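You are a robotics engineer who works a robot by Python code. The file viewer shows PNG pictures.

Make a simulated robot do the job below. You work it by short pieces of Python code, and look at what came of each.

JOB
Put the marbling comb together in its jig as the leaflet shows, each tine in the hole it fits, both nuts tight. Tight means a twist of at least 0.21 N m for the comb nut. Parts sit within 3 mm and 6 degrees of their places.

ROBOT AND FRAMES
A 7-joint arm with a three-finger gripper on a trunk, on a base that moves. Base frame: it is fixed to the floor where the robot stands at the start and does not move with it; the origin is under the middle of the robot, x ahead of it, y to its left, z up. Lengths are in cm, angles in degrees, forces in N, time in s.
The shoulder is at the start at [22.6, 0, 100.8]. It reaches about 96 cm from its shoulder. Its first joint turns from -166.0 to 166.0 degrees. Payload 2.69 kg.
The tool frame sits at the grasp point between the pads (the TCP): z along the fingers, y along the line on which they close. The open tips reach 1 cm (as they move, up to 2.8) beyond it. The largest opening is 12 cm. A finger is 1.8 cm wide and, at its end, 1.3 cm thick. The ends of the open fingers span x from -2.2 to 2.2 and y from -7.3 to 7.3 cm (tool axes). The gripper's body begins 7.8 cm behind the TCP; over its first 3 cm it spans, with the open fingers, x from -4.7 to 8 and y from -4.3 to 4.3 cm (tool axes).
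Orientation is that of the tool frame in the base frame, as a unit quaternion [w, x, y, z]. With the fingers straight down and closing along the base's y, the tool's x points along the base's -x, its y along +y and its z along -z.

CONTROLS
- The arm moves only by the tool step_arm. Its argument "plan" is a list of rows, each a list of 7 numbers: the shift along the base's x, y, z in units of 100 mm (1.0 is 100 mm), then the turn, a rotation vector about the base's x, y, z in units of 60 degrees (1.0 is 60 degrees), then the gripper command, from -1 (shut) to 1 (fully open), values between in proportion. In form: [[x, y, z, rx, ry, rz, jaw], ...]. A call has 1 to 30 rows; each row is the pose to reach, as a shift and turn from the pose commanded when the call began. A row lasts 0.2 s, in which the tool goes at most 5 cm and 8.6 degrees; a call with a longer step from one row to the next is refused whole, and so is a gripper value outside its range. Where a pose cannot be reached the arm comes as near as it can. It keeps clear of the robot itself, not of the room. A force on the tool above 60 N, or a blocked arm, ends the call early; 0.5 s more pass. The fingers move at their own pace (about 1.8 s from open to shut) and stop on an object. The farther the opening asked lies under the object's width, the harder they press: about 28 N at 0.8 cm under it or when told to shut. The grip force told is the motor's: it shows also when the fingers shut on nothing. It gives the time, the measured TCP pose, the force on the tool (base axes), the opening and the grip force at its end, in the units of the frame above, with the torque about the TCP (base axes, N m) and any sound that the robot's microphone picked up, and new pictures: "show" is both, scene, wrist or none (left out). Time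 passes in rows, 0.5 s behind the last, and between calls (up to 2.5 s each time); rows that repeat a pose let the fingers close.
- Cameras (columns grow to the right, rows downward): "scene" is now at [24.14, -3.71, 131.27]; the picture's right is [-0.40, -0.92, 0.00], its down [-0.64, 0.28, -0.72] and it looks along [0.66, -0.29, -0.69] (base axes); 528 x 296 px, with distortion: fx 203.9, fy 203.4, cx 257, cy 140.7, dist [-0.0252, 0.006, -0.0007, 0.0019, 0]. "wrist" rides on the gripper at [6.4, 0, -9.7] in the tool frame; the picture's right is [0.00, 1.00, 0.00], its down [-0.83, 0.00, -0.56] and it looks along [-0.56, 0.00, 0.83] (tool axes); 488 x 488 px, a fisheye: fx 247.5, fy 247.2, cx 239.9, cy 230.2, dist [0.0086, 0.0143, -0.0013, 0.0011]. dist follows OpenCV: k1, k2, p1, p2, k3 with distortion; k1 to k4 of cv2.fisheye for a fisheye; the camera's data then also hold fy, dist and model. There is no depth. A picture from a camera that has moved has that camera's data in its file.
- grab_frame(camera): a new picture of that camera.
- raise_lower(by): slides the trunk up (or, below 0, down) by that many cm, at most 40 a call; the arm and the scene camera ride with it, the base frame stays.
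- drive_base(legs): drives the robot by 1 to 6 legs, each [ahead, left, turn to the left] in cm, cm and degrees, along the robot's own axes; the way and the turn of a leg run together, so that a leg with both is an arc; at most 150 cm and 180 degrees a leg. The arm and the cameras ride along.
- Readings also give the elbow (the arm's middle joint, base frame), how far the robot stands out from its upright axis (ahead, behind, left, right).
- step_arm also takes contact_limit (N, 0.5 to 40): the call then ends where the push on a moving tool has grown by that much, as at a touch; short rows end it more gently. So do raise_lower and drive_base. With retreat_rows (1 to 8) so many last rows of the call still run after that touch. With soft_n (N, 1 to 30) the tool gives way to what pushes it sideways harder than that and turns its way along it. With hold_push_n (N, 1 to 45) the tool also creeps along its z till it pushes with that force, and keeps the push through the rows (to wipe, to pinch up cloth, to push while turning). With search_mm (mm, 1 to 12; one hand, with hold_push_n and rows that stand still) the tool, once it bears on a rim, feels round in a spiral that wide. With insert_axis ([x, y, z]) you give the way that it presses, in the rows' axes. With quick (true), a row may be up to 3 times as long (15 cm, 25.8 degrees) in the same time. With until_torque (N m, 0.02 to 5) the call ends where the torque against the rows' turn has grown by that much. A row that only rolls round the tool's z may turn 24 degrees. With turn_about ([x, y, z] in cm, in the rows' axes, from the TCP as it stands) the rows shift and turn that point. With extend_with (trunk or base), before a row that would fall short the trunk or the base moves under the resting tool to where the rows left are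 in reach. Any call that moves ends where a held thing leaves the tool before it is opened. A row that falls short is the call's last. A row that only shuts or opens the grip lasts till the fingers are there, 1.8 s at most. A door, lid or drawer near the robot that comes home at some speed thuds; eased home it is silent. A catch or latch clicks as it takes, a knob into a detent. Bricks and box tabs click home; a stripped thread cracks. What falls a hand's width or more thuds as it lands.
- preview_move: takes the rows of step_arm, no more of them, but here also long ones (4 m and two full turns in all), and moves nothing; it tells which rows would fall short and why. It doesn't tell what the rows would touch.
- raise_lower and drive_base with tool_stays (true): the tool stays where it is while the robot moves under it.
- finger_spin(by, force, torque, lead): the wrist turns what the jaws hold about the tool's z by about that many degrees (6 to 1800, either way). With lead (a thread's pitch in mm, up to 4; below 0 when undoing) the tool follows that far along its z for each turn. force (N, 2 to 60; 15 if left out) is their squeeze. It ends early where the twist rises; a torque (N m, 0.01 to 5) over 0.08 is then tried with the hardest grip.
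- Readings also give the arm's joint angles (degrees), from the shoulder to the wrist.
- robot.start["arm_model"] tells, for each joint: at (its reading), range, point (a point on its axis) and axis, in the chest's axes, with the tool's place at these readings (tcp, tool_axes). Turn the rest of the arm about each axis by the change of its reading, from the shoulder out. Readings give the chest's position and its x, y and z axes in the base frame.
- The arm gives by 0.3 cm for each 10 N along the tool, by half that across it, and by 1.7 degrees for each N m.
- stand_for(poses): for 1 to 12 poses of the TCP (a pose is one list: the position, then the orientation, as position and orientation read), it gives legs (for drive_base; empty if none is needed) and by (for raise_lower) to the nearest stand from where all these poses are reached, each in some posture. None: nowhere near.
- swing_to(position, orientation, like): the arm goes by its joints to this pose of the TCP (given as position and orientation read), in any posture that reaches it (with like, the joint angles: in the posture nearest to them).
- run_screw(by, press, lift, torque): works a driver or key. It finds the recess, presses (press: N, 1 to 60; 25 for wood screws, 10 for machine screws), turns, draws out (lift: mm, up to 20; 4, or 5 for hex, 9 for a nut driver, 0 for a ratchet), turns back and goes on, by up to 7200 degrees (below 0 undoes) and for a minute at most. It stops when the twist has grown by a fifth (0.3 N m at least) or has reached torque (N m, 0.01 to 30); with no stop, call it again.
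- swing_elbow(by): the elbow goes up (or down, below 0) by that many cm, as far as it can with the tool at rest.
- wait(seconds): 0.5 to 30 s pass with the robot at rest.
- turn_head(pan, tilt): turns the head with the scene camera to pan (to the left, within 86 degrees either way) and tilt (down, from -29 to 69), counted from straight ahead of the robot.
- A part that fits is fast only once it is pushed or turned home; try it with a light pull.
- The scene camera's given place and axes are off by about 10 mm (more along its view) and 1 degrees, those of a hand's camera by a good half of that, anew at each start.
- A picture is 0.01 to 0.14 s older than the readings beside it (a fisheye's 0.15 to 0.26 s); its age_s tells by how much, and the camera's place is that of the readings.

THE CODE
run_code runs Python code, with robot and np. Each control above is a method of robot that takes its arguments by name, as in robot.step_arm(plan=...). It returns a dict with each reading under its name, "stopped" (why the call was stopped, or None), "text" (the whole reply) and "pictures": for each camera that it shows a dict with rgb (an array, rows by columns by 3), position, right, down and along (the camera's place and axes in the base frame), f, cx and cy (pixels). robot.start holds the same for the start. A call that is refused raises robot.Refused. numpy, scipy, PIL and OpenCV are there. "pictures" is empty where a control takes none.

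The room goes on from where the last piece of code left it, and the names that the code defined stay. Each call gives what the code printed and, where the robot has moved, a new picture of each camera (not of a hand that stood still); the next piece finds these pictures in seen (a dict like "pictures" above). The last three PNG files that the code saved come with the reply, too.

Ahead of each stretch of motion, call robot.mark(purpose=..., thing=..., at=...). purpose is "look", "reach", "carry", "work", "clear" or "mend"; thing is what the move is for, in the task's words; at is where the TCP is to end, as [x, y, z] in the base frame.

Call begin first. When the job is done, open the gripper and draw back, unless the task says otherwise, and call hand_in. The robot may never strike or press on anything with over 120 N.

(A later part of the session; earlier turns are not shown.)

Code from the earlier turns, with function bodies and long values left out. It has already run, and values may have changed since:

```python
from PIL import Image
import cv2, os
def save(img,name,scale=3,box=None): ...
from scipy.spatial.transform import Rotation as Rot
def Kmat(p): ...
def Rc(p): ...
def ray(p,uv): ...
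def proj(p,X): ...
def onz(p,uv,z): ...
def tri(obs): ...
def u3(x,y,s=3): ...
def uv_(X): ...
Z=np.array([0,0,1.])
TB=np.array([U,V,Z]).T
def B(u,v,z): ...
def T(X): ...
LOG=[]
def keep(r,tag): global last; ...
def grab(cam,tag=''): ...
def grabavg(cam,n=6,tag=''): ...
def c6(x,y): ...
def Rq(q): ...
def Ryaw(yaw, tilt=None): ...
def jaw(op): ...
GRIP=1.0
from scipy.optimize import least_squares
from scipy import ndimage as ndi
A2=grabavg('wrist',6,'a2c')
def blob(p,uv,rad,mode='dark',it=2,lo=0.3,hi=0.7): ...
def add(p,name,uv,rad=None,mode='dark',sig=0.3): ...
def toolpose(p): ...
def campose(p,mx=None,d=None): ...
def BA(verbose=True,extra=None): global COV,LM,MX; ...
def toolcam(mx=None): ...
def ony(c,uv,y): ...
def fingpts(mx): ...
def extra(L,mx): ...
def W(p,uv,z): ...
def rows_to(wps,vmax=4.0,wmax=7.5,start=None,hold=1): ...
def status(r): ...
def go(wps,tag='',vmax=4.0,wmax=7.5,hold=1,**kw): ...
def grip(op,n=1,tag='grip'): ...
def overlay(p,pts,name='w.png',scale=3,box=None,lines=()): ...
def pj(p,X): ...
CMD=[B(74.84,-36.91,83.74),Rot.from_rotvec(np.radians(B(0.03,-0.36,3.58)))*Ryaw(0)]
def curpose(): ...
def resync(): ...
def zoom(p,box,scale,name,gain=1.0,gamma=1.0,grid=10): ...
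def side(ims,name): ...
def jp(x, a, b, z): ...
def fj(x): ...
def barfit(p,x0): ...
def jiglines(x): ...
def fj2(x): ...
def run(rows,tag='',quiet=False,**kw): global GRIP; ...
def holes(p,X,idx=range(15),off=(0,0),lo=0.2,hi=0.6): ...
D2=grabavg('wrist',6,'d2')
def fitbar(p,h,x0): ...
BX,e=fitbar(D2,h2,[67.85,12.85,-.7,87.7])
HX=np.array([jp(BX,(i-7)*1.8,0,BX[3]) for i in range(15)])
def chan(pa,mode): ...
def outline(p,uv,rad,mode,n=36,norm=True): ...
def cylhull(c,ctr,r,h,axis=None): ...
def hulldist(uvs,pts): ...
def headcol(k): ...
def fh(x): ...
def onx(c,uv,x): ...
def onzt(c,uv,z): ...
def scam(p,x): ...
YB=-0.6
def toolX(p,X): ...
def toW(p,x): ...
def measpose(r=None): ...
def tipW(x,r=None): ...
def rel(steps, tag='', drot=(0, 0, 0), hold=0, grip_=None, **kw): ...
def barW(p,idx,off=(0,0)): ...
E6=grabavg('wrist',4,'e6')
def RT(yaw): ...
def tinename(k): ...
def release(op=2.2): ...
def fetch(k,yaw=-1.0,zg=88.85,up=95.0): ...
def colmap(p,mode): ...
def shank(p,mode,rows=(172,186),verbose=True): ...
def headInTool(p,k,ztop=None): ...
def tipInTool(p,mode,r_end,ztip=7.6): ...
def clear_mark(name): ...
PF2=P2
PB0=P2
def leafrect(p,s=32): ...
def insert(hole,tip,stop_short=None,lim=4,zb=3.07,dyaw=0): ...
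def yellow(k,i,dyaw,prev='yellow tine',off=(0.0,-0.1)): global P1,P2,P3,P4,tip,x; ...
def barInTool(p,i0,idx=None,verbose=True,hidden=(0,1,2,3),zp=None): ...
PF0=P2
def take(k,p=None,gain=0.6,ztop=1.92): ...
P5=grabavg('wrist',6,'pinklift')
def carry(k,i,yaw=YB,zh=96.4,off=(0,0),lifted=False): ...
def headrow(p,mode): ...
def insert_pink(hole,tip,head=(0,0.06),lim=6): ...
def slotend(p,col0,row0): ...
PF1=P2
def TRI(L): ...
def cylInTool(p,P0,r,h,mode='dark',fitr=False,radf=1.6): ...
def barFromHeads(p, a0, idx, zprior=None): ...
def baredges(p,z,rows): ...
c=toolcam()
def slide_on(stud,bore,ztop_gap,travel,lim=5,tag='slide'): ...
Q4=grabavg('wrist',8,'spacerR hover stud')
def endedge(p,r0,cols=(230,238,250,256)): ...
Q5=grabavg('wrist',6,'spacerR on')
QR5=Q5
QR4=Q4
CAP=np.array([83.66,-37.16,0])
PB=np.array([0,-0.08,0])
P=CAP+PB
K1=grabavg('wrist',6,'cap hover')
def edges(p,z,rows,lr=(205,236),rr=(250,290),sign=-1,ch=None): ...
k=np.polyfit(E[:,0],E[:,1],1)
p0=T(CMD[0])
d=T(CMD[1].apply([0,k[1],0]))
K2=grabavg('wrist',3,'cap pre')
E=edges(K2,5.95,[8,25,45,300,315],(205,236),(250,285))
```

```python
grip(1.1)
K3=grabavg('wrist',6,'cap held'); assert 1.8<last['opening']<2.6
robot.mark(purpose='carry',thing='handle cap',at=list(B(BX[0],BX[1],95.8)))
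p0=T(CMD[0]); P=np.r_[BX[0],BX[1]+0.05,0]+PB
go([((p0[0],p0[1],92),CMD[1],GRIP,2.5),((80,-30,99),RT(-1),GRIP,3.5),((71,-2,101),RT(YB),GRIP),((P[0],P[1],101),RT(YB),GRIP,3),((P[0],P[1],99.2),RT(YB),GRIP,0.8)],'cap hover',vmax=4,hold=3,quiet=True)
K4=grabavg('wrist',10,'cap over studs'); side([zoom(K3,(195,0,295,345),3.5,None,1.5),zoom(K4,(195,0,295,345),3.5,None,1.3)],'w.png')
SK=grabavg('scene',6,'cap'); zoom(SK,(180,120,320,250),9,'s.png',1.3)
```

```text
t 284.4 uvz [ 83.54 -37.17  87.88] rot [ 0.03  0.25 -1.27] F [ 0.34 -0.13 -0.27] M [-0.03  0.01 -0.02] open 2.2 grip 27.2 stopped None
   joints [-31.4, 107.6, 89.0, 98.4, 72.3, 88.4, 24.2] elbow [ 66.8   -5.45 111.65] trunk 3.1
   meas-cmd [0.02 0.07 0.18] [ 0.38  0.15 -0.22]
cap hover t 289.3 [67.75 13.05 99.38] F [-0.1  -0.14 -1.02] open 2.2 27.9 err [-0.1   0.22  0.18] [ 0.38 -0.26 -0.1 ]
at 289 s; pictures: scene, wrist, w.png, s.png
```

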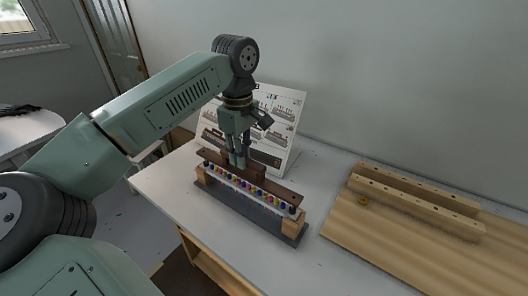

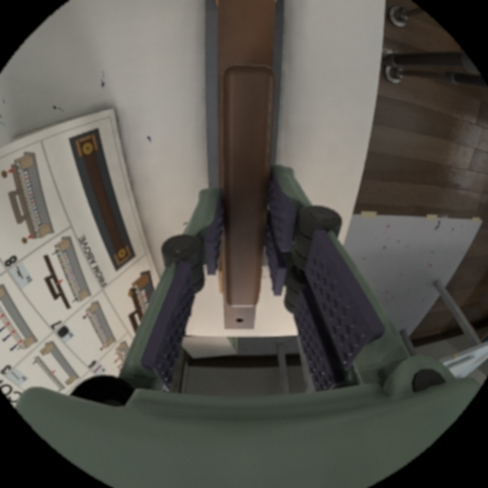

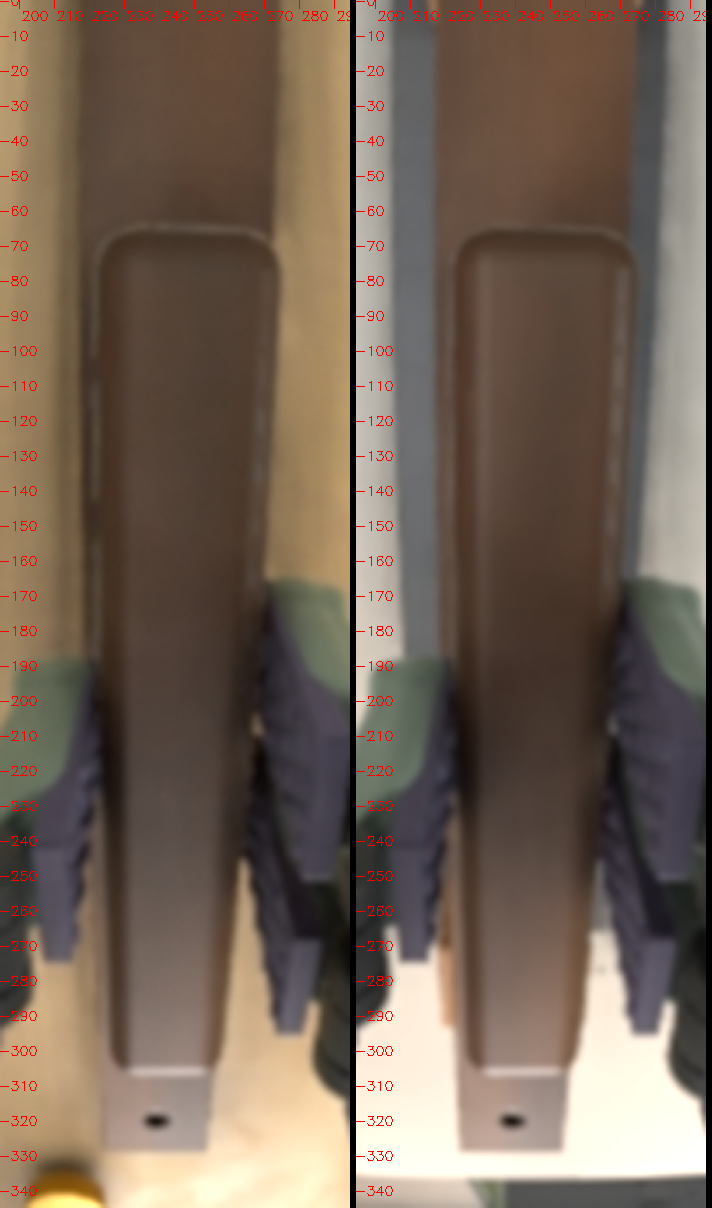

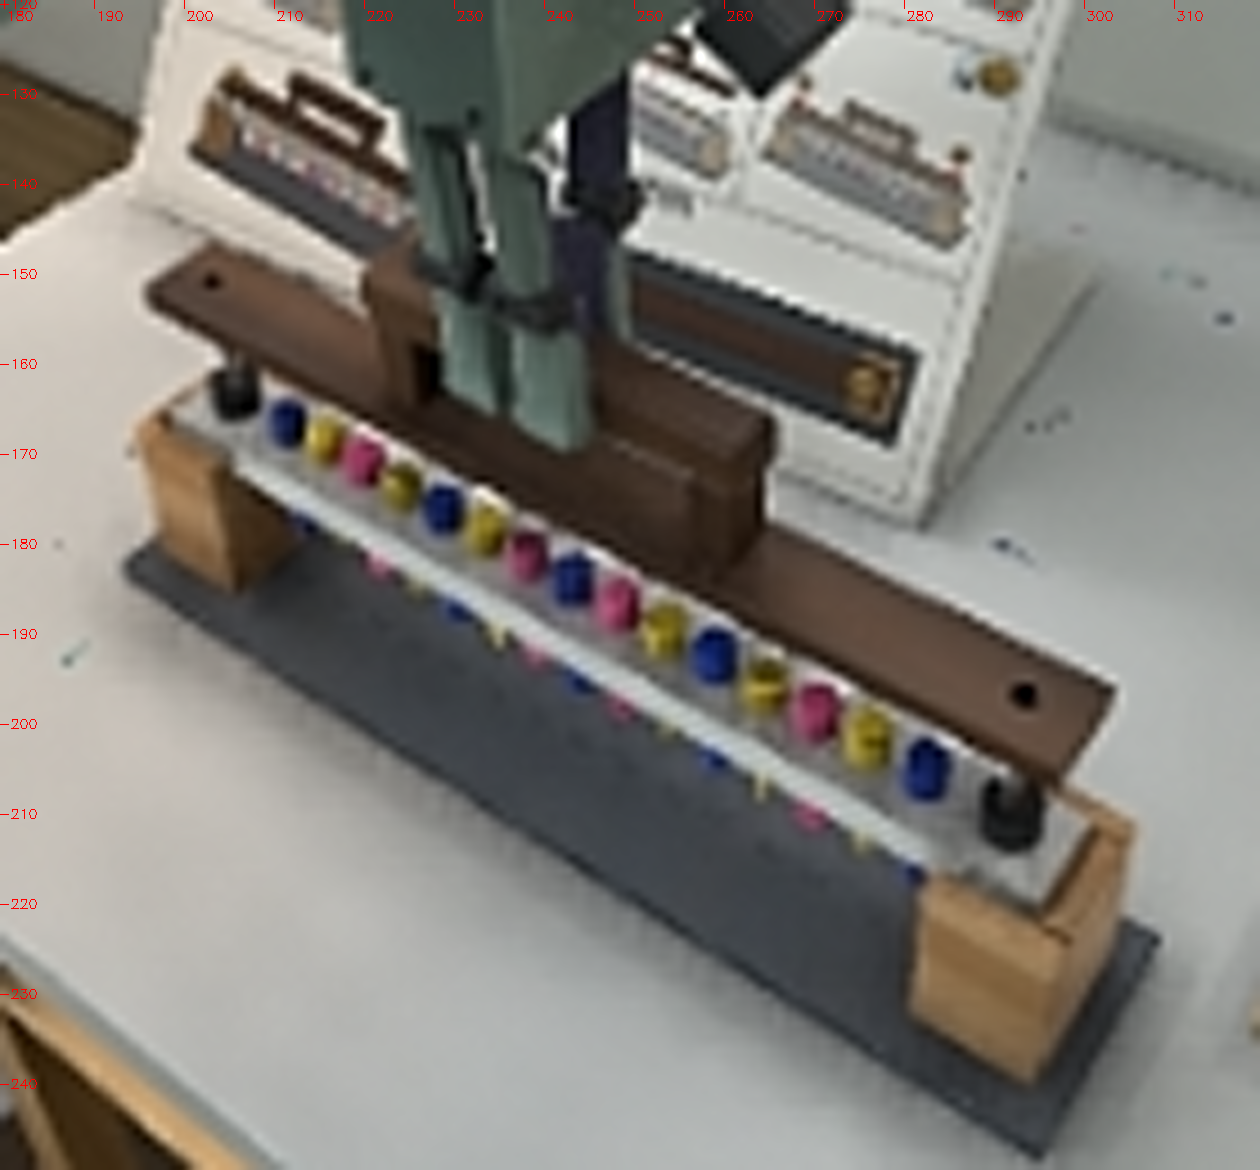

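```python
def bytag(t): return [p for p in LOG if p['cam']=='wrist' and p['tag']==t][-1]
PICS=[K4,D2,bytag('hover f5 4'),bytag('hover b5 7'),bytag('hover f2 10'),bytag('hover b3 8'),bytag('hover f3 12'),bytag('spacer hover stud'),bytag('after spacer'),QR4,QR5,bytag('hover f1 2'),E6]
BL=np.array([78.9,49.3,79.9]); BR=np.array([82.6,7.2,79.9]); ex=(BR-BL)/np.linalg.norm(BR-BL); nn=np.cross(Z,ex); nn=nn if nn[0]>0 else -nn
upv=np.cos(np.radians(33))*Z+np.sin(np.radians(33))*nn; nl=np.cross(ex,upv)
gm=np.zeros((488,488),np.uint8)
cv2.fillPoly(gm,[np.array([(165,175),(215,155),(320,155),(375,215),(430,360),(488,370),(488,488),(0,488),(0,375),(95,365),(125,240)],np.int32)],1)
yy,xx=np.mgrid[:488,:488]; gm|=(np.hypot(xx-240,yy-230)>272).astype(np.uint8); gm[:6]=1; gm[:,:6]=1; gm[:,-6:]=1
def plane_pt(p,uv):
    cp=campose(p); o=T(cp['position']); d=T(ray(cp,uv)[0])
    t=((BL-o)@nl)/(d@nl); X=o+d*t
    if t>0 and X[2]>80.3 and 0.3<(X-BL)@ex<42: return X,'L'
    t=(79.85-o[2])/d[2]; X=o+d*t
    if t>0 and 50.5<X[0]<108 and -9<X[1]<49 and not(62.5<X[0]<73 and -8<X[1]<33) and not(X[0]>77.5 and X[1]>6): return X,'T'
    return None,None
def gray(p): return p['avg'].mean(2).astype(np.float32) if 'avg' in p else p['rgb'].mean(2).astype(np.float32)
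FE=[]
for src in (K4,QR4,bytag('spacer hover stud')):
    g=gray(src); pts=cv2.goodFeaturesToTrack(g,150,0.002,9,mask=(1-ndi.binary_dilation(gm,iterations=4)).astype(np.uint8),blockSize=5)[:,0]
    for uv in pts:
        X,kind=plane_pt(src,uv)
        if X is None or any(np.linalg.norm(X-f[0])<0.8 for f in FE): continue
        if g[int(uv[1])-5:int(uv[1])+6,int(uv[0])-5:int(uv[0])+6].std()<3: continue
        FE.append((X,kind,src,uv))
print(len(FE),sum(f[1]=='T' for f in FE))
def patch(p,X,kind,half,step):
    e1,e2=(ex,upv) if kind=='L' else (np.array([1.,0,0]),np.array([0,1.,0]))
    a=np.arange(-half,half+1)*step; A,Bq=np.meshgrid(a,a); P=X+A[...,None]*e1+Bq[...,None]*e2
    uv=pj(p,P.reshape(-1,3)).reshape(*A.shape,2).astype(np.float32)
    if uv.min()<1 or uv.max()>486 or gm[uv[...,1].astype(int),uv[...,0].astype(int)].mean()>0.02: return None,None
    if '_g' not in p: p['_g']=gray(p)
    return cv2.remap(p['_g'],uv[...,0],uv[...,1],cv2.INTER_CUBIC),(e1,e2)
OB2=[]
for j,(X,kind,src,uv) in enumerate(FE):
    tp,_=patch(src,X,kind,14,0.05)
    if tp is None: continue
    got=[(src['id'],j,np.array(uv,float))]
    for p in PICS:
        if p is src: continue
        big,e=patch(p,X,kind,26,0.05)
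        if big is None: continue
        m=cv2.matchTemplate(big,tp,cv2.TM_CCOEFF_NORMED); iy,ix=np.unravel_index(m.argmax(),m.shape)
        if m.max()<0.88 or min(ix,iy)<1 or max(ix,iy)>23: continue
        dx=0.5*(m[iy,ix-1]-m[iy,ix+1])/(m[iy,ix-1]-2*m[iy,ix]+m[iy,ix+1]); dy=0.5*(m[iy-1,ix]-m[iy+1,ix])/(m[iy-1,ix]-2*m[iy,ix]+m[iy+1,ix])
        got.append((p['id'],j,pj(p,X+(ix+dx-12)*0.05*e[0]+(iy+dy-12)*0.05*e[1])[0]))
    if len(got)>2: OB2+=got
from collections import Counter
print(len(OB2),[(p['tag'],sum(o[0]==p['id'] for o in OB2)) for p in PICS])
im=np.array(Image.fromarray(K4['rgb']).resize((976,976)))
for i,j,u in OB2:
    if i==K4['id']: cv2.circle(im,(int(u[0]*2),int(u[1]*2)),5,(255,0,0) if FE[j][1]=='T' else (0,0,255),1)
Image.fromarray(im).save('w.png')
```

```text
171 23
674 [('cap over studs', 84), ('d2', 55), ('hover f5 4', 52), ('hover b5 7', 63), ('hover f2 10', 59), ('hover b3 8', 64), ('hover f3 12', 61), ('spacer hover stud', 44), ('after spacer', 38), ('spacerR hover stud', 37), ('spacerR on', 24), ('hover f1 2', 51), ('e6', 42)]
at 289 s; pictures: w.png
```

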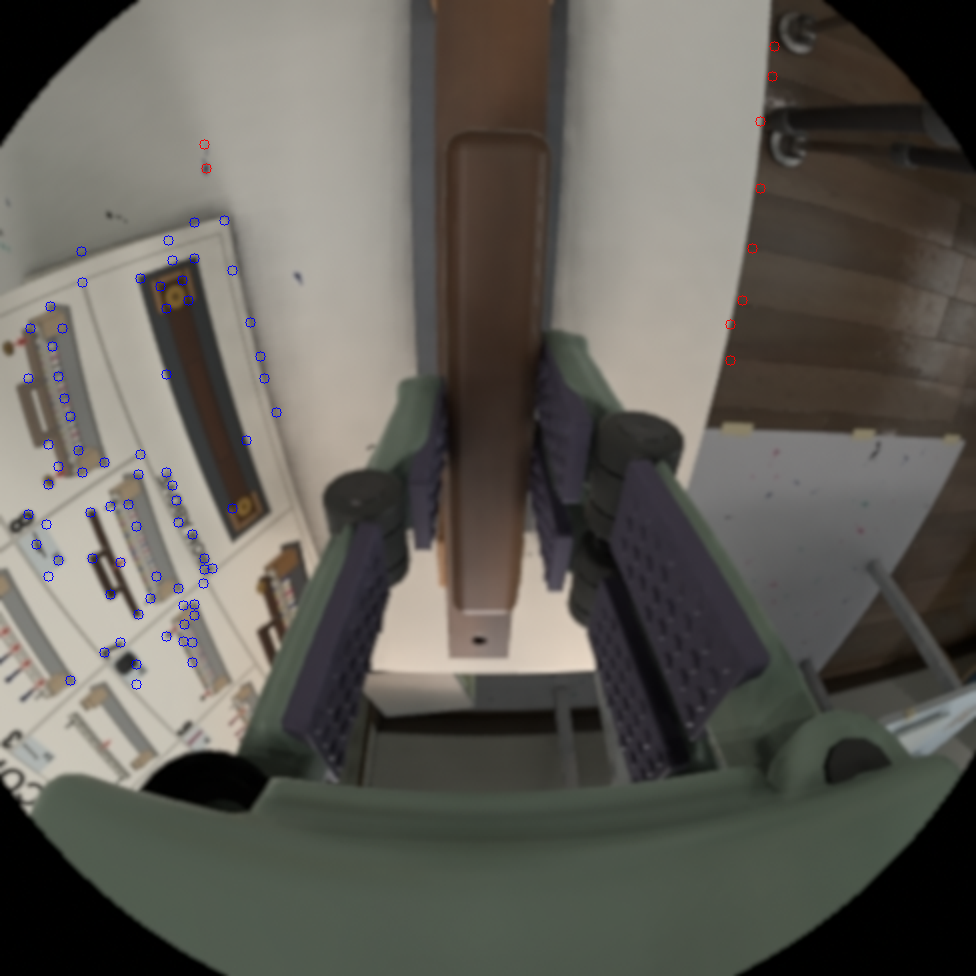

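```python
good=set()
for j,(X,kind,src,uv) in enumerate(FE):
    tp,_=patch(src,X,kind,14,0.05)
    if tp is None: continue
    gy,gx=np.gradient(tp); ev=np.linalg.eigvalsh([[(gx*gx).sum(),(gx*gy).sum()],[(gx*gy).sum(),(gy*gy).sum()]])
    if ev[0]/ev[1]>0.18 and X[0]>52: good.add(j)
OB3=[o for o in OB2 if o[1] in good]; XF={j:FE[j][0] for j in {o[1] for o in OB3}}
for n,(src,uv) in enumerate([(K4,(148.5,138.5)),(K4,(55,107.5)),(bytag('spacer hover stud'),(166,116.5)),(bytag('spacer hover stud'),(313,171)),(QR4,(287.5,51)),(QR4,(374,84))]):
    X=W(src,blob(src,uv,5),79.85)[0]; j=1000+n; XF[j]=X
    for p in PICS:
        u=pj(p,X)[0]
        if u.min()<8 or u.max()>480 or gm[int(u[1]),int(u[0])]: continue
        b=blob(p,u,5,it=3)
        if b is not None and np.linalg.norm(b-u)<3.5: OB3.append((p['id'],j,b))
# lines: (axis, offset, slope, z, range)
LINES=[['u',49.9,0.0,79.85,(-12,30)],['u',63.85,0.018,80.55,(-4,12)],['u',71.75,0.018,80.55,(-4,14)],['v',51.0,0.0,79.85,(60,76)]]
def lpt(L,s,o=None,k=None):
    o=L[1] if o is None else o; k=L[2] if k is None else k; s=np.atleast_1d(s)
    return np.stack([o+k*(s-13),s,s*0+L[3]],1) if L[0]=='u' else np.stack([s,o+k*(s-68),s*0+L[3]],1)
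gm2=np.zeros((488,488),np.uint8)
cv2.fillPoly(gm2,[np.array([(180,182),(222,182),(228,300),(190,395),(0,395),(0,375),(95,365),(135,235)],np.int32),np.array([(255,160),(300,160),(375,215),(430,360),(488,370),(488,395),(300,395),(255,295)],np.int32)],1); gm2[388:]=1; gm2|=(np.hypot(xx-240,yy-230)>272).astype(np.uint8)
LO=[]
for p in PICS:
    if '_g' not in p: p['_g']=gray(p)
    for li,L in enumerate(LINES):
        for s_ in np.arange(*L[4],1.5):
            X=lpt(L,s_)[0]; e=np.array([1.,0,0]) if L[0]=='u' else np.array([0,1.,0]); ts=np.arange(-1.2,1.2,0.01) if li in(0,3) else np.arange(-0.5,0.5,0.01)
            uv=pj(p,X+ts[:,None]*e)
            if uv.min()<3 or uv.max()>484 or gm2[uv[:,1].astype(int),uv[:,0].astype(int)].any(): continue
            pr=ndi.map_coordinates(p['_g'],[uv[:,1],uv[:,0]],order=3); d=np.gradient(ndi.gaussian_filter1d(pr,6))*[1,-1,1,-1][li]; k=d.argmax()
            if 8<k<len(ts)-8 and abs(pr[-1]-pr[0])>35: LO.append((p['id'],li,uv[k]))
print(len(XF),len(OB3),Counter(l[1] for l in LO))
ids=[p['id'] for p in PICS]; js=sorted(XF); nI=len(ids); nJ=len(js)
byp={i:([js.index(o[1]) for o in OB3 if o[0]==i],np.array([o[2] for o in OB3 if o[0]==i])) for i in ids}
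byl={i:[(li,np.array([l[2] for l in LO if l[0]==i and l[1]==li])) for li in range(4) if any(l[0]==i and l[1]==li for l in LO)] for i in ids}
def fb(x,parts=False):
    D=x[:6*nI].reshape(-1,6); X=x[6*nI:6*nI+3*nJ].reshape(-1,3); LL=x[6*nI+3*nJ:].reshape(4,2); r=[]; r2=[]
    for k,i in enumerate(ids):
        cp=campose(LOG[i],None,D[k]); j,uv=byp[i]; r.append(((proj(cp,X[j]@TB.T)-uv)/0.2).ravel())
        for li,uvs in byl[i]:
            L=LINES[li]; A,Bq=lpt(L,[0,30] if L[0]=='u' else [60,76],*LL[li])@TB.T; n=np.cross(A-cp['position'],Bq-cp['position']); n/=np.linalg.norm(n)
            r2.append(ray(cp,uvs)@n*247/0.3)
    if parts: return r,r2
    return np.concatenate(r+r2+[(D[:,:3]/0.11).ravel(),(D[:,3:]/0.17).ravel(),np.array([(X[k,2]-79.85)/0.1 for k,j in enumerate(js) if j>=1000])])
x0=np.r_[np.zeros(6*nI),np.array([XF[j] for j in js]).ravel(),np.array([L[1:3] for L in LINES]).ravel()]
s=least_squares(fb,x0,loss='cauchy',f_scale=2,x_scale=0.1,max_nfev=25); D=s.x[:6*nI].reshape(-1,6)
r,r2=fb(s.x,True); print('med res',np.median(np.abs(np.concatenate(r))),np.median(np.abs(np.concatenate(r2))),s.x[-8:].reshape(4,2).tolist())
for k,i in enumerate(ids): LOG[i]['d']=D[k]; print(LOG[i]['tag'],T(D[k,:3]),T(D[k,3:]))
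```

```text
83 505 Counter({2: 75, 1: 56, 0: 4})
med res 0.33133098974190034 0.269940932377454 [[49.83800206838651, -0.024340424893847544], [63.82702131392912, 0.012463177676868765], [71.92406760496037, 0.01417563228908859], [50.999999996766455, 1.1812596448443363e-10]]
cap over studs [ 0.1   0.05 -0.02] [-0.01 -0.01 -0.07]
d2 [0.02 0.07 0.09] [-0.   -0.03  0.03]
hover f5 4 [ 0.06  0.06 -0.02] [ 0.03  0.02 -0.  ]
hover b5 7 [ 0.05  0.05 -0.  ] [-0.   -0.    0.01]
hover f2 10 [0.1  0.03 0.09] [ 0.04 -0.08 -0.08]
hover b3 8 [0.08 0.02 0.  ] [-0.01 -0.04 -0.01]
hover f3 12 [0.07 0.09 0.04] [ 0.03 -0.03 -0.06]
spacer hover stud [-0.06  0.09 -0.12] [ 0.04  0.03 -0.01]
after spacer [-0.27  0.4  -0.1 ] [0.12 0.09 0.07]
spacerR hover stud [ 0.08 -0.14 -0.04] [ 0.02  0.1  -0.22]
spacerR on [ 0.13  0.01 -0.02] [ 0.04  0.06 -0.18]
hover f1 2 [ 0.01  0.05 -0.1 ] [ 0.06  0.08 -0.02]
e6 [ 0.17 -0.08 -0.12] [ 0.04  0.06 -0.07]
at 289 s; pictures: none, as the robot has not moved
```

```python
def worldedges(p,vs,z=87.65,sides=(-1,1)):
    out=[]
    for v in vs:
        row=[v]
        for sg in sides:
            X=jp(BX,v-BX[1],sg*1.6,z); ts=np.arange(-0.45,0.45,0.005); uv=pj(p,X+ts[:,None]*[1.,0,0])
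            if uv.min()<3 or gm2[uv[:,1].astype(int),uv[:,0].astype(int)].any(): row.append(np.nan); continue
            pr=ndi.map_coordinates(p['_g'],[uv[:,1],uv[:,0]],order=3); d=-sg*np.gradient(ndi.gaussian_filter1d(pr,8)); row.append(ts[d.argmax()]-sg*0.03)
        out.append(row)
    return np.array(out)
def worldend(p,sg,z=87.65):
    out=[]
    for b in (-1.2,-0.9,0.9,1.2):
        X=jp(BX,sg*17,b,z); ts=np.arange(-0.5,0.5,0.005); uv=pj(p,X+ts[:,None]*[0,1.,0])
        if uv.min()<3: continue
        pr=ndi.map_coordinates(p['_g'],[uv[:,1],uv[:,0]],order=3); d=-sg*np.gradient(ndi.gaussian_filter1d(pr,8)); out.append(ts[d.argmax()])
    return np.array(out)
for p in PICS[1:]:
    v0=T(p['tcp'])[1]; vs=[v for v in np.arange(-3,29,2.0) if v0-11<v<v0+9]
    E=worldedges(p,vs); m=E[:,1:].mean(1); ok=~np.isnan(m)
    print(p['tag'],'du',[(int(v),round(float(a),2)) for v,a in zip(E[ok,0],m[ok])],'half',np.round(np.nanmean(E[:,2]-E[:,1]),2) if ok.any() else None)
for p in (D2,E6,bytag('hover f1 2'),QR4,QR5): print(p['tag'],'right end',worldend(p,-1))
for p in (D2,bytag('hover b5 7'),bytag('hover f5 4')):
    h=holes(p,HX,[i for i in (1,2,3,5,6,11,12,13) if not(p['tag']=='hover f5 4' and i in(5,6))]); A=np.array([W(p,u,87.65)[0]-HX[i] for i,u in h.items()]); print(p['tag'],A[:,:2].T)
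print('after spacer',worldedges(bytag('after spacer'),[18,20,22,24,27,29],sides=(1,)).T)
```

```text
d2 du [(-3, -0.01), (-1, -0.0), (1, -0.0), (3, 0.01), (5, 0.0), (7, 0.01)] half 0.0
hover f5 4 du [(-3, 0.02), (-1, 0.03), (1, 0.03), (3, 0.02), (5, 0.03)] half -0.0
hover b5 7 du [(3, 0.02), (5, 0.04), (7, 0.03), (9, 0.04), (11, 0.04)] half 0.01
hover f2 10 du [(9, -0.09), (11, -0.08), (13, -0.08), (15, -0.08), (17, -0.07)] half 0.01
hover b3 8 du [(5, 0.02), (7, 0.02), (9, 0.03), (11, 0.04), (13, 0.04)] half 0.0
hover f3 12 du [(11, 0.05), (13, 0.05), (15, 0.06), (17, 0.07), (19, 0.09), (21, 0.07)] half 0.01
spacer hover stud du [(19, 0.07), (21, 0.08), (23, 0.08), (25, 0.09), (27, 0.09)] half 0.01
after spacer du [(15, 0.05), (17, 0.05), (19, 0.05), (21, 0.05), (23, 0.03), (25, 0.03)] half 0.07
spacerR hover stud du [] half None
spacerR on du [] half None
hover f1 2 du [(-3, 0.01), (-1, 0.02), (1, 0.03), (3, 0.03)] half 0.01
e6 du [(-3, 0.01), (-1, 0.02)] half -0.0
d2 right end []
e6 right end [-0.   -0.02 -0.   -0.  ]
hover f1 2 right end [-0.09 -0.09 -0.1  -0.1 ]
spacerR hover stud right end [0.02 0.03 0.03 0.03]
spacerR on right end [ 0.23 -0.39  0.   -0.03]
d2 [[0.01 0.01 0.01 0.03 0.02 0.04 0.05 0.06]
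 [0.06 0.06 0.07 0.09 0.09 0.15 0.15 0.19]]
hover b5 7 [[0.02 0.03 0.04 0.04 0.03 0.06 0.06 0.08]
 [0.02 0.03 0.04 0.04 0.06 0.09 0.08 0.13]]
hover f5 4 [[ 0.02  0.03  0.03  0.06  0.06  0.07]
 [-0.04 -0.03 -0.01  0.05  0.06  0.06]]
after spacer [[18.   20.   22.   24.   27.   29.  ]
 [ 0.07  0.07  0.08  0.08  0.03  0.05]]
at 289 s; pictures: none, as the robot has not moved
```

```python
def toW2(p,x):
    t,R=p['_tp']; d=p['d']; return T(t+d[:3]+(Rot.from_rotvec(np.radians(d[3:]))*R).apply(x))
def toT2(p,X):
    t,R=p['_tp']; d=p['d']; return (Rot.from_rotvec(np.radians(d[3:]))*R).inv().apply(np.array(X)@TB.T-t-d[:3])
print('QR4 stud',toW2(QR4,[-0.74,-0.04,7.38]),'QR5 stud top',W(QR5,(246.3,252.3),91.42))
print('K4 pose',toW2(K4,[0,0,0]))
chR=K4['avg'][...,0]-K4['avg'][...,2]
for z in (5.85,5.95,6.05):
    E=edges(K4,z,[8,20,35,50],(208,230),(262,285),1,chR); F=edges(K4,z,[311,315,324],(215,232),(246,262),-1)
    hl=onzt(c,blob(K4,(239.3,320),5),z)[0]
    g=K4['avg'].mean(2); ys=np.arange(324,334,0.1); ye=ys[np.argmax(np.gradient(ndi.gaussian_filter1d(ndi.map_coordinates(g,[ys,ys*0+239],order=3),5)))]
    print(z,'near',E[:,:3].T.tolist() if 0 else np.round(E[:,:3].mean(0),3),'far',np.round(F[:,:3].mean(0),3),'hole',hl,'end',onzt(c,(239,ye),z)[0])
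def hend(p,r0,col0):
    g=p['avg'].mean(2); ys=np.arange(r0-4,r0+4,0.1); pr=np.mean([ndi.map_coordinates(g,[ys,ys*0+col0+k],order=3) for k in range(-6,7,3)],0); return ys[pr.argmax()]
print('handle near end',onzt(c,(247,hend(K1,71,247)),6.7),onzt(c,(248,hend(K3,65,248)),1.3),onzt(c,(248,hend(K4,65,248)),1.3))
print('K1 hole',onzt(c,blob(K1,(241.3,283.5),5),11.35),'K3 hole',onzt(c,blob(K3,(239.3,320),5),5.95))
SW=[jp(BX,-15.2,0,91.42)+[0.03,0.09,0],jp(BX,15.2,0,91.42)+[0.06,0.09,0]]
print('studs in tool',toT2(K4,SW[0]),toT2(K4,SW[1]))
```

```text
QR4 stud [67.73 -2.21 87.64] QR5 stud top [[67.73 -2.36 91.42]]
K4 pose [67.85 13.1  99.36]
5.85 near [ 9.57 -0.07  3.14] far [-14.43  -0.06   3.13] hole [-14.95  -0.05   5.85] end [-16.6   -0.04   5.85]
5.95 near [ 9.59 -0.06  3.16] far [-14.57  -0.06   3.15] hole [-15.09  -0.05   5.95] end [-16.75  -0.04   5.95]
6.05 near [ 9.61 -0.06  3.18] far [-14.7   -0.06   3.17] hole [-15.23  -0.04   6.05] end [-16.9   -0.04   6.05]
handle near end [[7.01 0.09 6.7 ]] [[ 6.98 -0.05  1.3 ]] [[ 7.01 -0.05  1.3 ]]
K1 hole [[-15.17   0.18  11.35]] K3 hole [[-15.08  -0.04   5.95]]
studs in tool [15.35 -0.05  7.93] [-15.05   0.02   7.95]
at 289 s; pictures: none, as the robot has not moved
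```

```python
XS=dict(zip(js,s.x[6*nI:6*nI+3*nJ].reshape(-1,3))); LLs=s.x[-8:].reshape(4,2)
def locate(p,ref):
    p['_g']=gray(p); p['_tp']=toolpose(p); p['d']=np.zeros(6); ob=[]
    for it in range(2):
        ob=[]
        for j,X in XS.items():
            kind='T' if j>=1000 else FE[j][1]
            tp,_=patch(ref,X,kind,14,0.05); big,e=patch(p,X,kind,26,0.05)
            if tp is None or big is None: continue
            m=cv2.matchTemplate(big,tp,cv2.TM_CCOEFF_NORMED); iy,ix=np.unravel_index(m.argmax(),m.shape)
            if m.max()<0.88 or min(ix,iy)<1 or max(ix,iy)>23: continue
            dx=0.5*(m[iy,ix-1]-m[iy,ix+1])/(m[iy,ix-1]-2*m[iy,ix]+m[iy,ix+1]); dy=0.5*(m[iy-1,ix]-m[iy+1,ix])/(m[iy-1,ix]-2*m[iy,ix]+m[iy+1,ix])
            ob.append((X,pj(p,X+(ix+dx-12)*0.05*e[0]+(iy+dy-12)*0.05*e[1])[0]))
        lo=[]
        for li in (1,2):
            L=LINES[li]; pts=[]
            for s_ in np.arange(*L[4],1.0):
                X=lpt(L,s_,*LLs[li])[0]; ts=np.arange(-0.45,0.45,0.01); uv=pj(p,X+ts[:,None]*[1.,0,0])
                if uv.min()<3 or gm2[uv[:,1].astype(int),uv[:,0].astype(int)].any(): continue
                pr=ndi.map_coordinates(p['_g'],[uv[:,1],uv[:,0]],order=3); d=np.gradient(ndi.gaussian_filter1d(pr,6))*[1,-1,1,-1][li]; k=d.argmax()
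                if 8<k<len(ts)-8 and abs(pr[-1]-pr[0])>35: pts.append(uv[k])
            if pts: lo.append((li,np.array(pts)))
        X=np.array([o[0] for o in ob]); uv=np.array([o[1] for o in ob])
        def f(d):
            cp=campose(p,None,d); r=[((proj(cp,X@TB.T)-uv)/0.2).ravel(),d[:3]/0.15,d[3:]/0.2]
            for li,uvs in lo:
                A,Bq=lpt(LINES[li],[0,30],*LLs[li])@TB.T; n=np.cross(A-cp['position'],Bq-cp['position']); r.append(ray(cp,uvs)@n/np.linalg.norm(n)*247/0.3)
            return np.concatenate(r)
        q=least_squares(f,p['d'],loss='cauchy',f_scale=2,x_scale=0.1); p['d']=q.x
    print('located',len(ob),[len(l[1]) for l in lo],'med',np.median(np.abs(q.fun)).round(2),toW2(p,[0,0,0]))
p0=T(CMD[0]); R1=Rot.from_rotvec(np.radians(0.1)*Z)*CMD[1]
go([(p0+[-0.03,-0.13,-0.62],R1,GRIP,0.25)],'cap align',hold=3,quiet=True)
K5=grabavg('wrist',10,'cap close'); locate(K5,K4); print(toT2(K5,SW[0]),toT2(K5,SW[1]))
```

```text
cap align t 290.8 [67.85 12.75 98.71] F [ 0.02 -0.13 -1.09] open 2.2 27.5 err [0.04 0.04 0.13] [ 0.38 -0.26 -0.2 ]  
located 56 [14, 16] med 0.15 [67.76 12.9  98.71]
[15.15 -0.14  7.27] [-15.25  -0.07   7.31]
at 291 s; pictures: scene, wrist
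```

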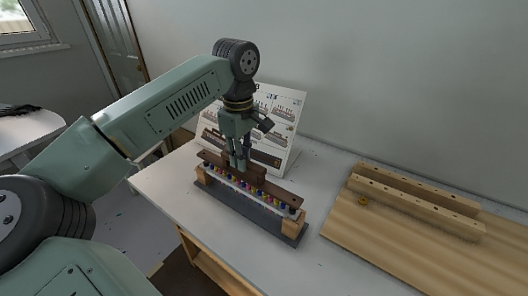

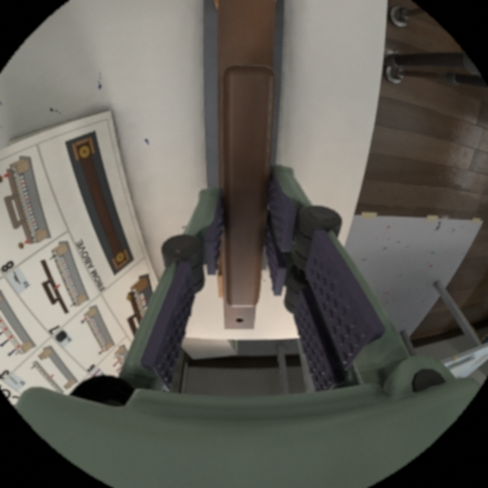

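```python
p0=T(CMD[0]); R1=Rot.from_rotvec(np.radians(0.1)*Z)*CMD[1]; d=np.array([0.04,0.045,0]); tr=7.29-7.0+2.57
r=go([(p0+d+[0,0,-0.1],R1,GRIP,0.1),(p0+d+[0,0,-0.8],R1,GRIP,0.2),(p0+d+[0,0,-tr+0.3],R1,GRIP,0.45),(p0+d+[0,0,-tr-0.5],R1,GRIP,0.2)],'cap down',hold=0,contact_limit=7)
print(p0[2]-T(CMD[0])[2],tr)
K6=grabavg('wrist',10,'cap down'); locate(K6,K5); print(toT2(K6,SW[0]),toT2(K6,SW[1]))
SK=grabavg('scene',6,'cap'); zoom(SK,(180,120,320,250),9,'s.png',1.3)
```

```text
t 293.3 uvz [67.88 12.86 96.93] rot [ 0.03 -0.16 -0.7 ] F [ 0.58 -0.09  0.2 ] M [0.02 0.05 0.02] open 2.2 grip 28.1 stopped stopped in row 10: the force on the tool changed by as much as was asked; the commanded pose now lies on the row's line, as far along as the tool got
   joints [-99.6, 105.4, 72.1, 102.7, 70.6, 103.3, 82.8] elbow [ 32.98  14.11 111.02] trunk 3.1
   > stopped in row 10: the force on the tool changed by as much as was asked; the commanded pose now lies on the row's line, as far along as the tool got
   meas-cmd [0.03 0.11 0.  ] [ 0.38 -0.26 -0.3 ]
1.6499999999999915 2.86
located 47 [13, 15] med 0.31 [67.91 13.   97.02]
[15.26  0.    5.57] [-15.14   0.05   5.63]
at 293 s; pictures: scene, wrist, s.png
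```

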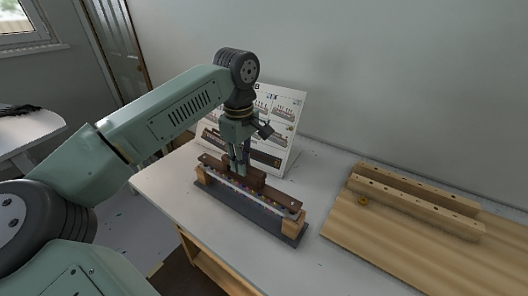

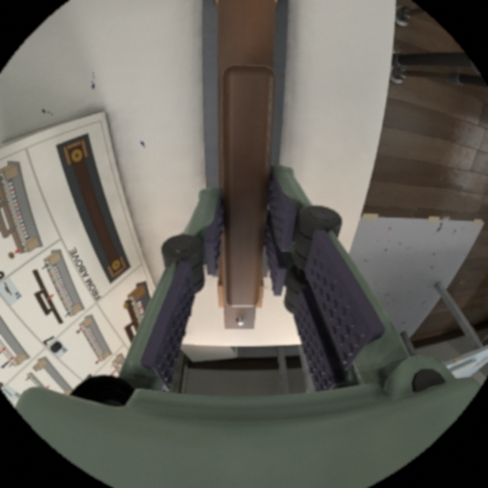

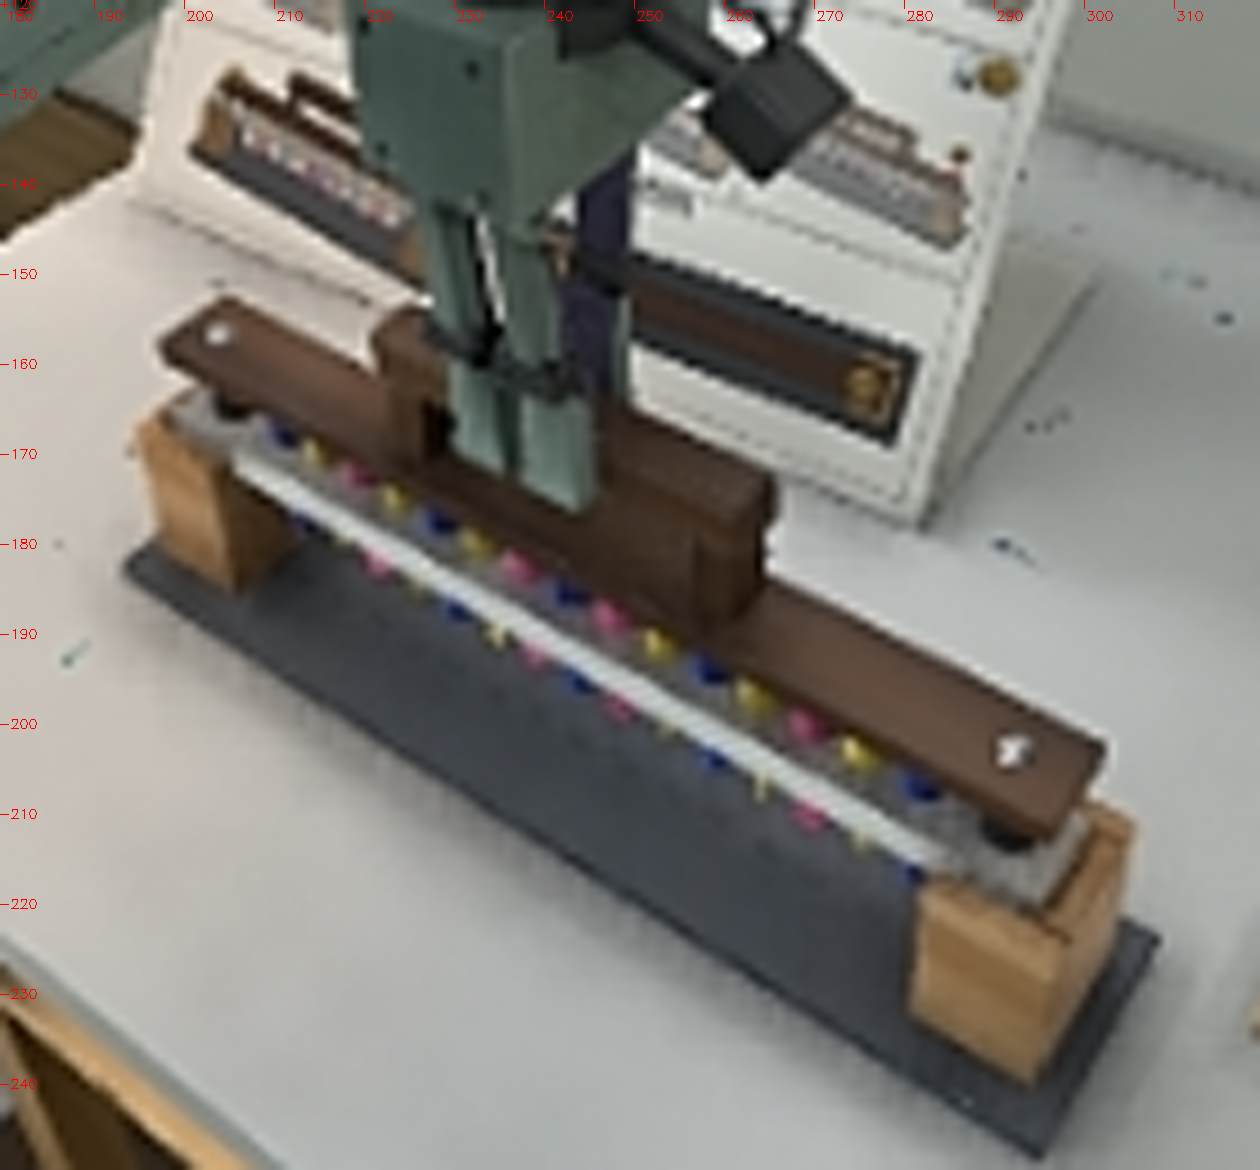

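```python
p0=T(CMD[0]); d=np.array([-0.07,-0.02,0]); tr=5.6-7.0+2.57
r=go([(p0+d+[0,0,-0.1],CMD[1],GRIP,0.1),(p0+d+[0,0,-tr+0.2],CMD[1],GRIP,0.3),(p0+d+[0,0,-tr-0.6],CMD[1],GRIP,0.15)],'cap down',hold=0,contact_limit=10)
print(p0[2]-T(CMD[0])[2],tr)
K7=grabavg('wrist',10,'cap down2'); locate(K7,K6); print(toT2(K7,SW[0]),toT2(K7,SW[1]))
SK=grabavg('scene',6,'cap'); zoom(SK,(180,120,320,250),9,'s.png',1.3)
zoom(K7,(205,280,275,350),10,'w.png',1.1)
```

```text
t 295.6 uvz [67.96 12.83 95.99] rot [ 0.03 -0.16 -0.7 ] F [-0.58  0.09  0.1 ] M [0.02 0.01 0.01] open 2.2 grip 28.1 stopped stopped in row 9: the force on the tool changed by as much as was asked; the commanded pose now lies on the row's line, as far along as the tool got
   joints [-99.9, 104.6, 72.7, 103.8, 71.4, 102.5, 82.4] elbow [ 32.84  14.32 110.51] trunk 3.1
   > stopped in row 9: the force on the tool changed by as much as was asked; the commanded pose now lies on the row's line, as far along as the tool got
   meas-cmd [0.18 0.09 0.  ] [ 0.38 -0.26 -0.3 ]
0.9400000000000119 1.1699999999999995
located 44 [13, 15] med 0.19 [67.83 12.93 95.98]
[15.18 -0.07  4.52] [-15.22  -0.02   4.59]
at 296 s; pictures: scene, wrist, s.png, w.png
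```

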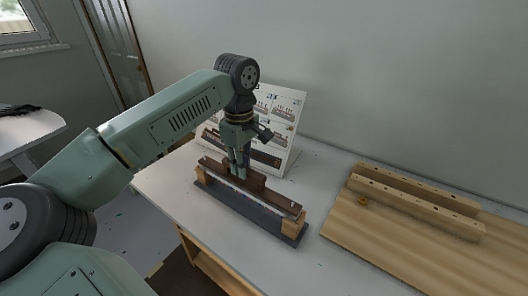

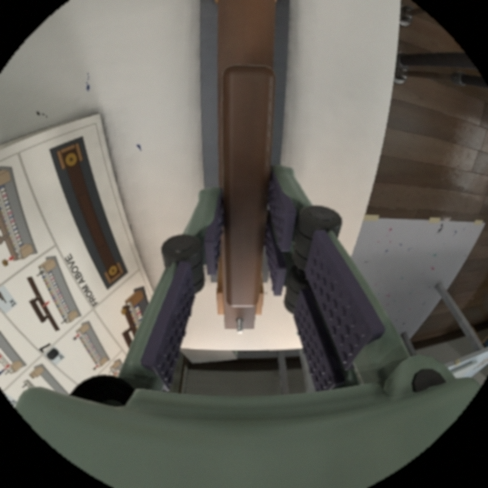

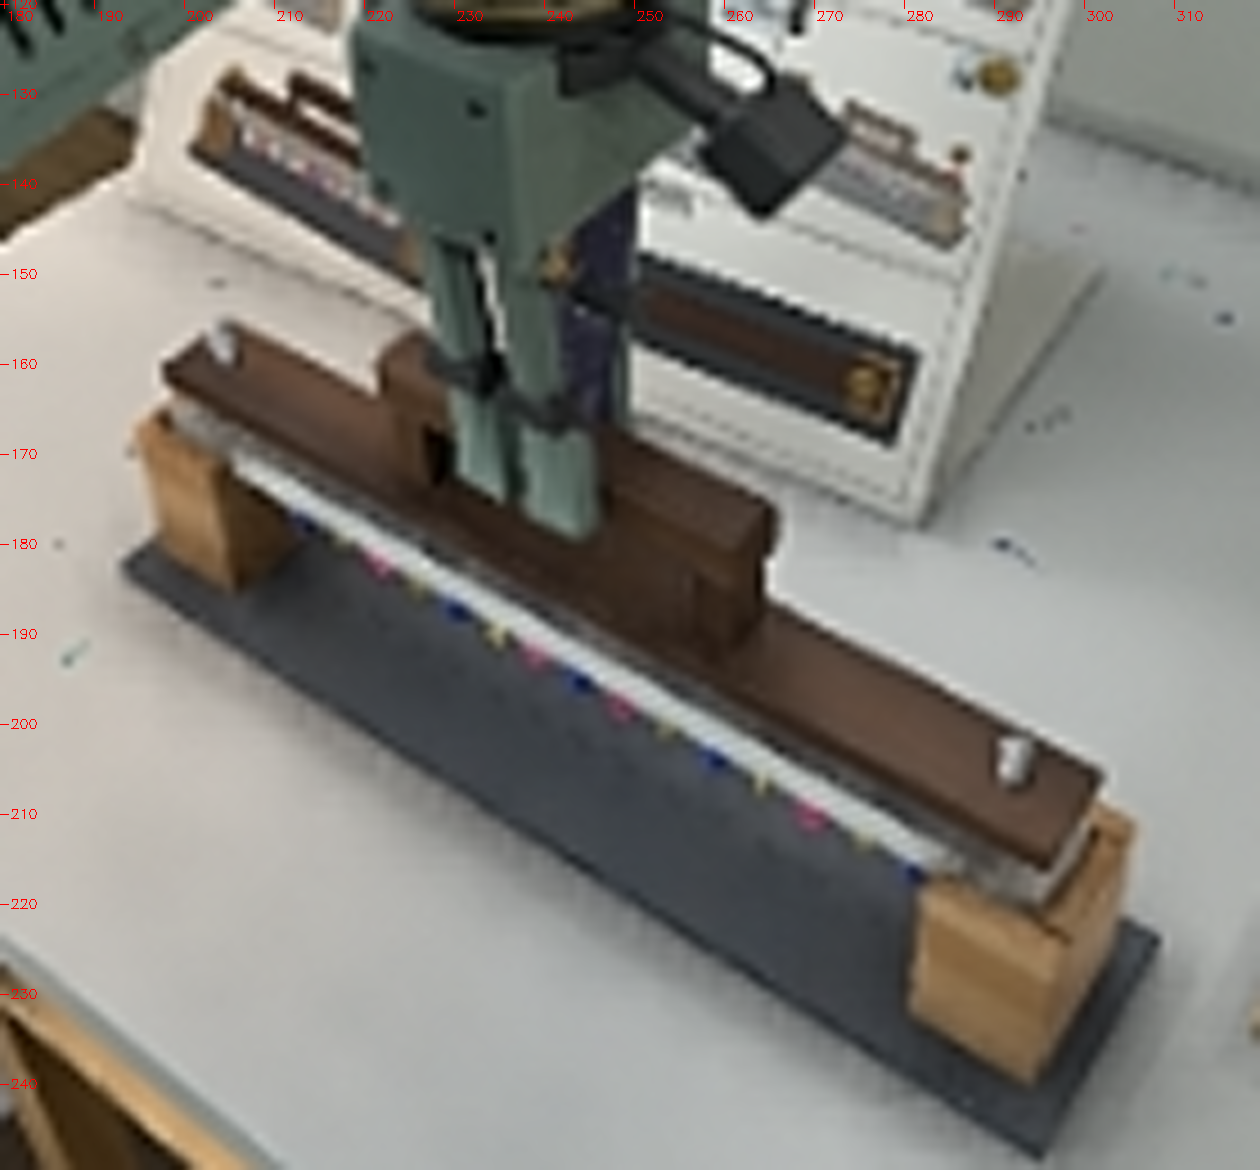

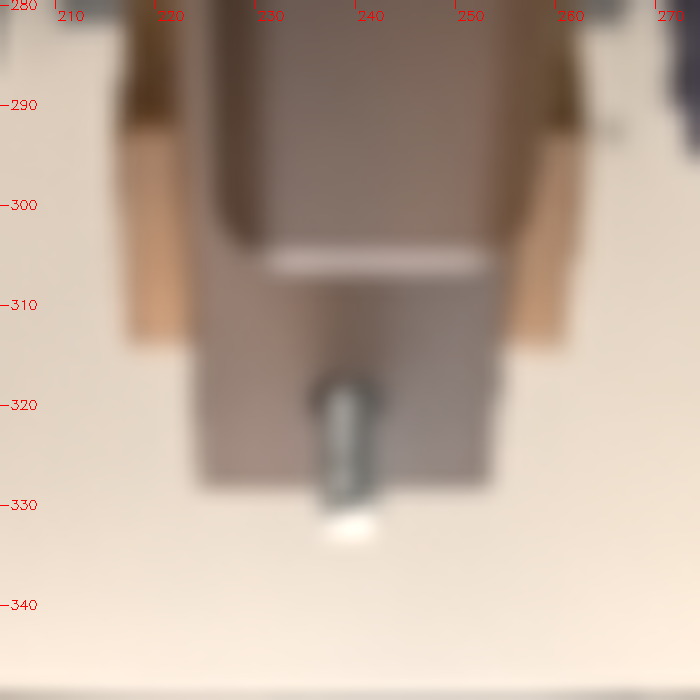

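```python
RB=Rot.from_rotvec(np.radians(B(-0.35,0.1,0.2))); PB=np.array([-0.08,-0.08,-0.08])
NL=np.array([87.15,-16.6,82.1]); NR=np.array([95.2,-36.63,82.12])
p0=T(CMD[0]); robot.mark(purpose='clear',thing='handle cap',at=list(B(p0[0],p0[1],100))); release(3.5)
P=NL+PB
wps=[((p0[0],p0[1],99.5),CMD[1],jaw(3.7),2.5),((72,6,100.5),RT(12),jaw(4.0)),((P[0]-1,P[1]+1.5,94),RT(89),jaw(4.2)),((P[0],P[1],90),RT(89),jaw(4.2),1.6)]
print(robot.preview_move(plan=rows_to(wps+[((P[0],P[1],83.9),RT(89),0,2)]))['text'])
robot.mark(purpose='reach',thing='comb nut',at=list(B(NL[0],NL[1],83.95)))
go(wps,'to nut',hold=3,wmax=8.2)
N1=grabavg('wrist',6,'nut hover'); overlay(N1,[NL],'w.png',4,(130,60,360,300))
SK=grabavg('scene',6,'capdone'); zoom(SK,(180,120,320,250),8,'s.png',1.3)
```

```text
open t 296.4 [67.96 12.82 95.99] F [ 0.23 -0.01 -0.08] open 3.45 0.1 err [0.18 0.08 0.  ] [ 0.38 -0.26  0.21]  
every row is in reach
t 300.5 uvz [ 86.89 -16.65  89.94] rot [-0.03  0.18 89.22] F [-0.24  0.17 -0.06] M [0.02 0.04 0.01] open 4.07 grip 0.0 stopped None
   joints [-54.0, 109.3, 88.4, 96.0, 70.3, 89.5, -41.5] elbow [ 58.4    4.99 112.7 ] trunk 3.1
   meas-cmd [-0.18  0.03 -0.06] [ 0.22 -0.01  0.02]
at 301 s; pictures: scene, wrist, w.png, s.png
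```

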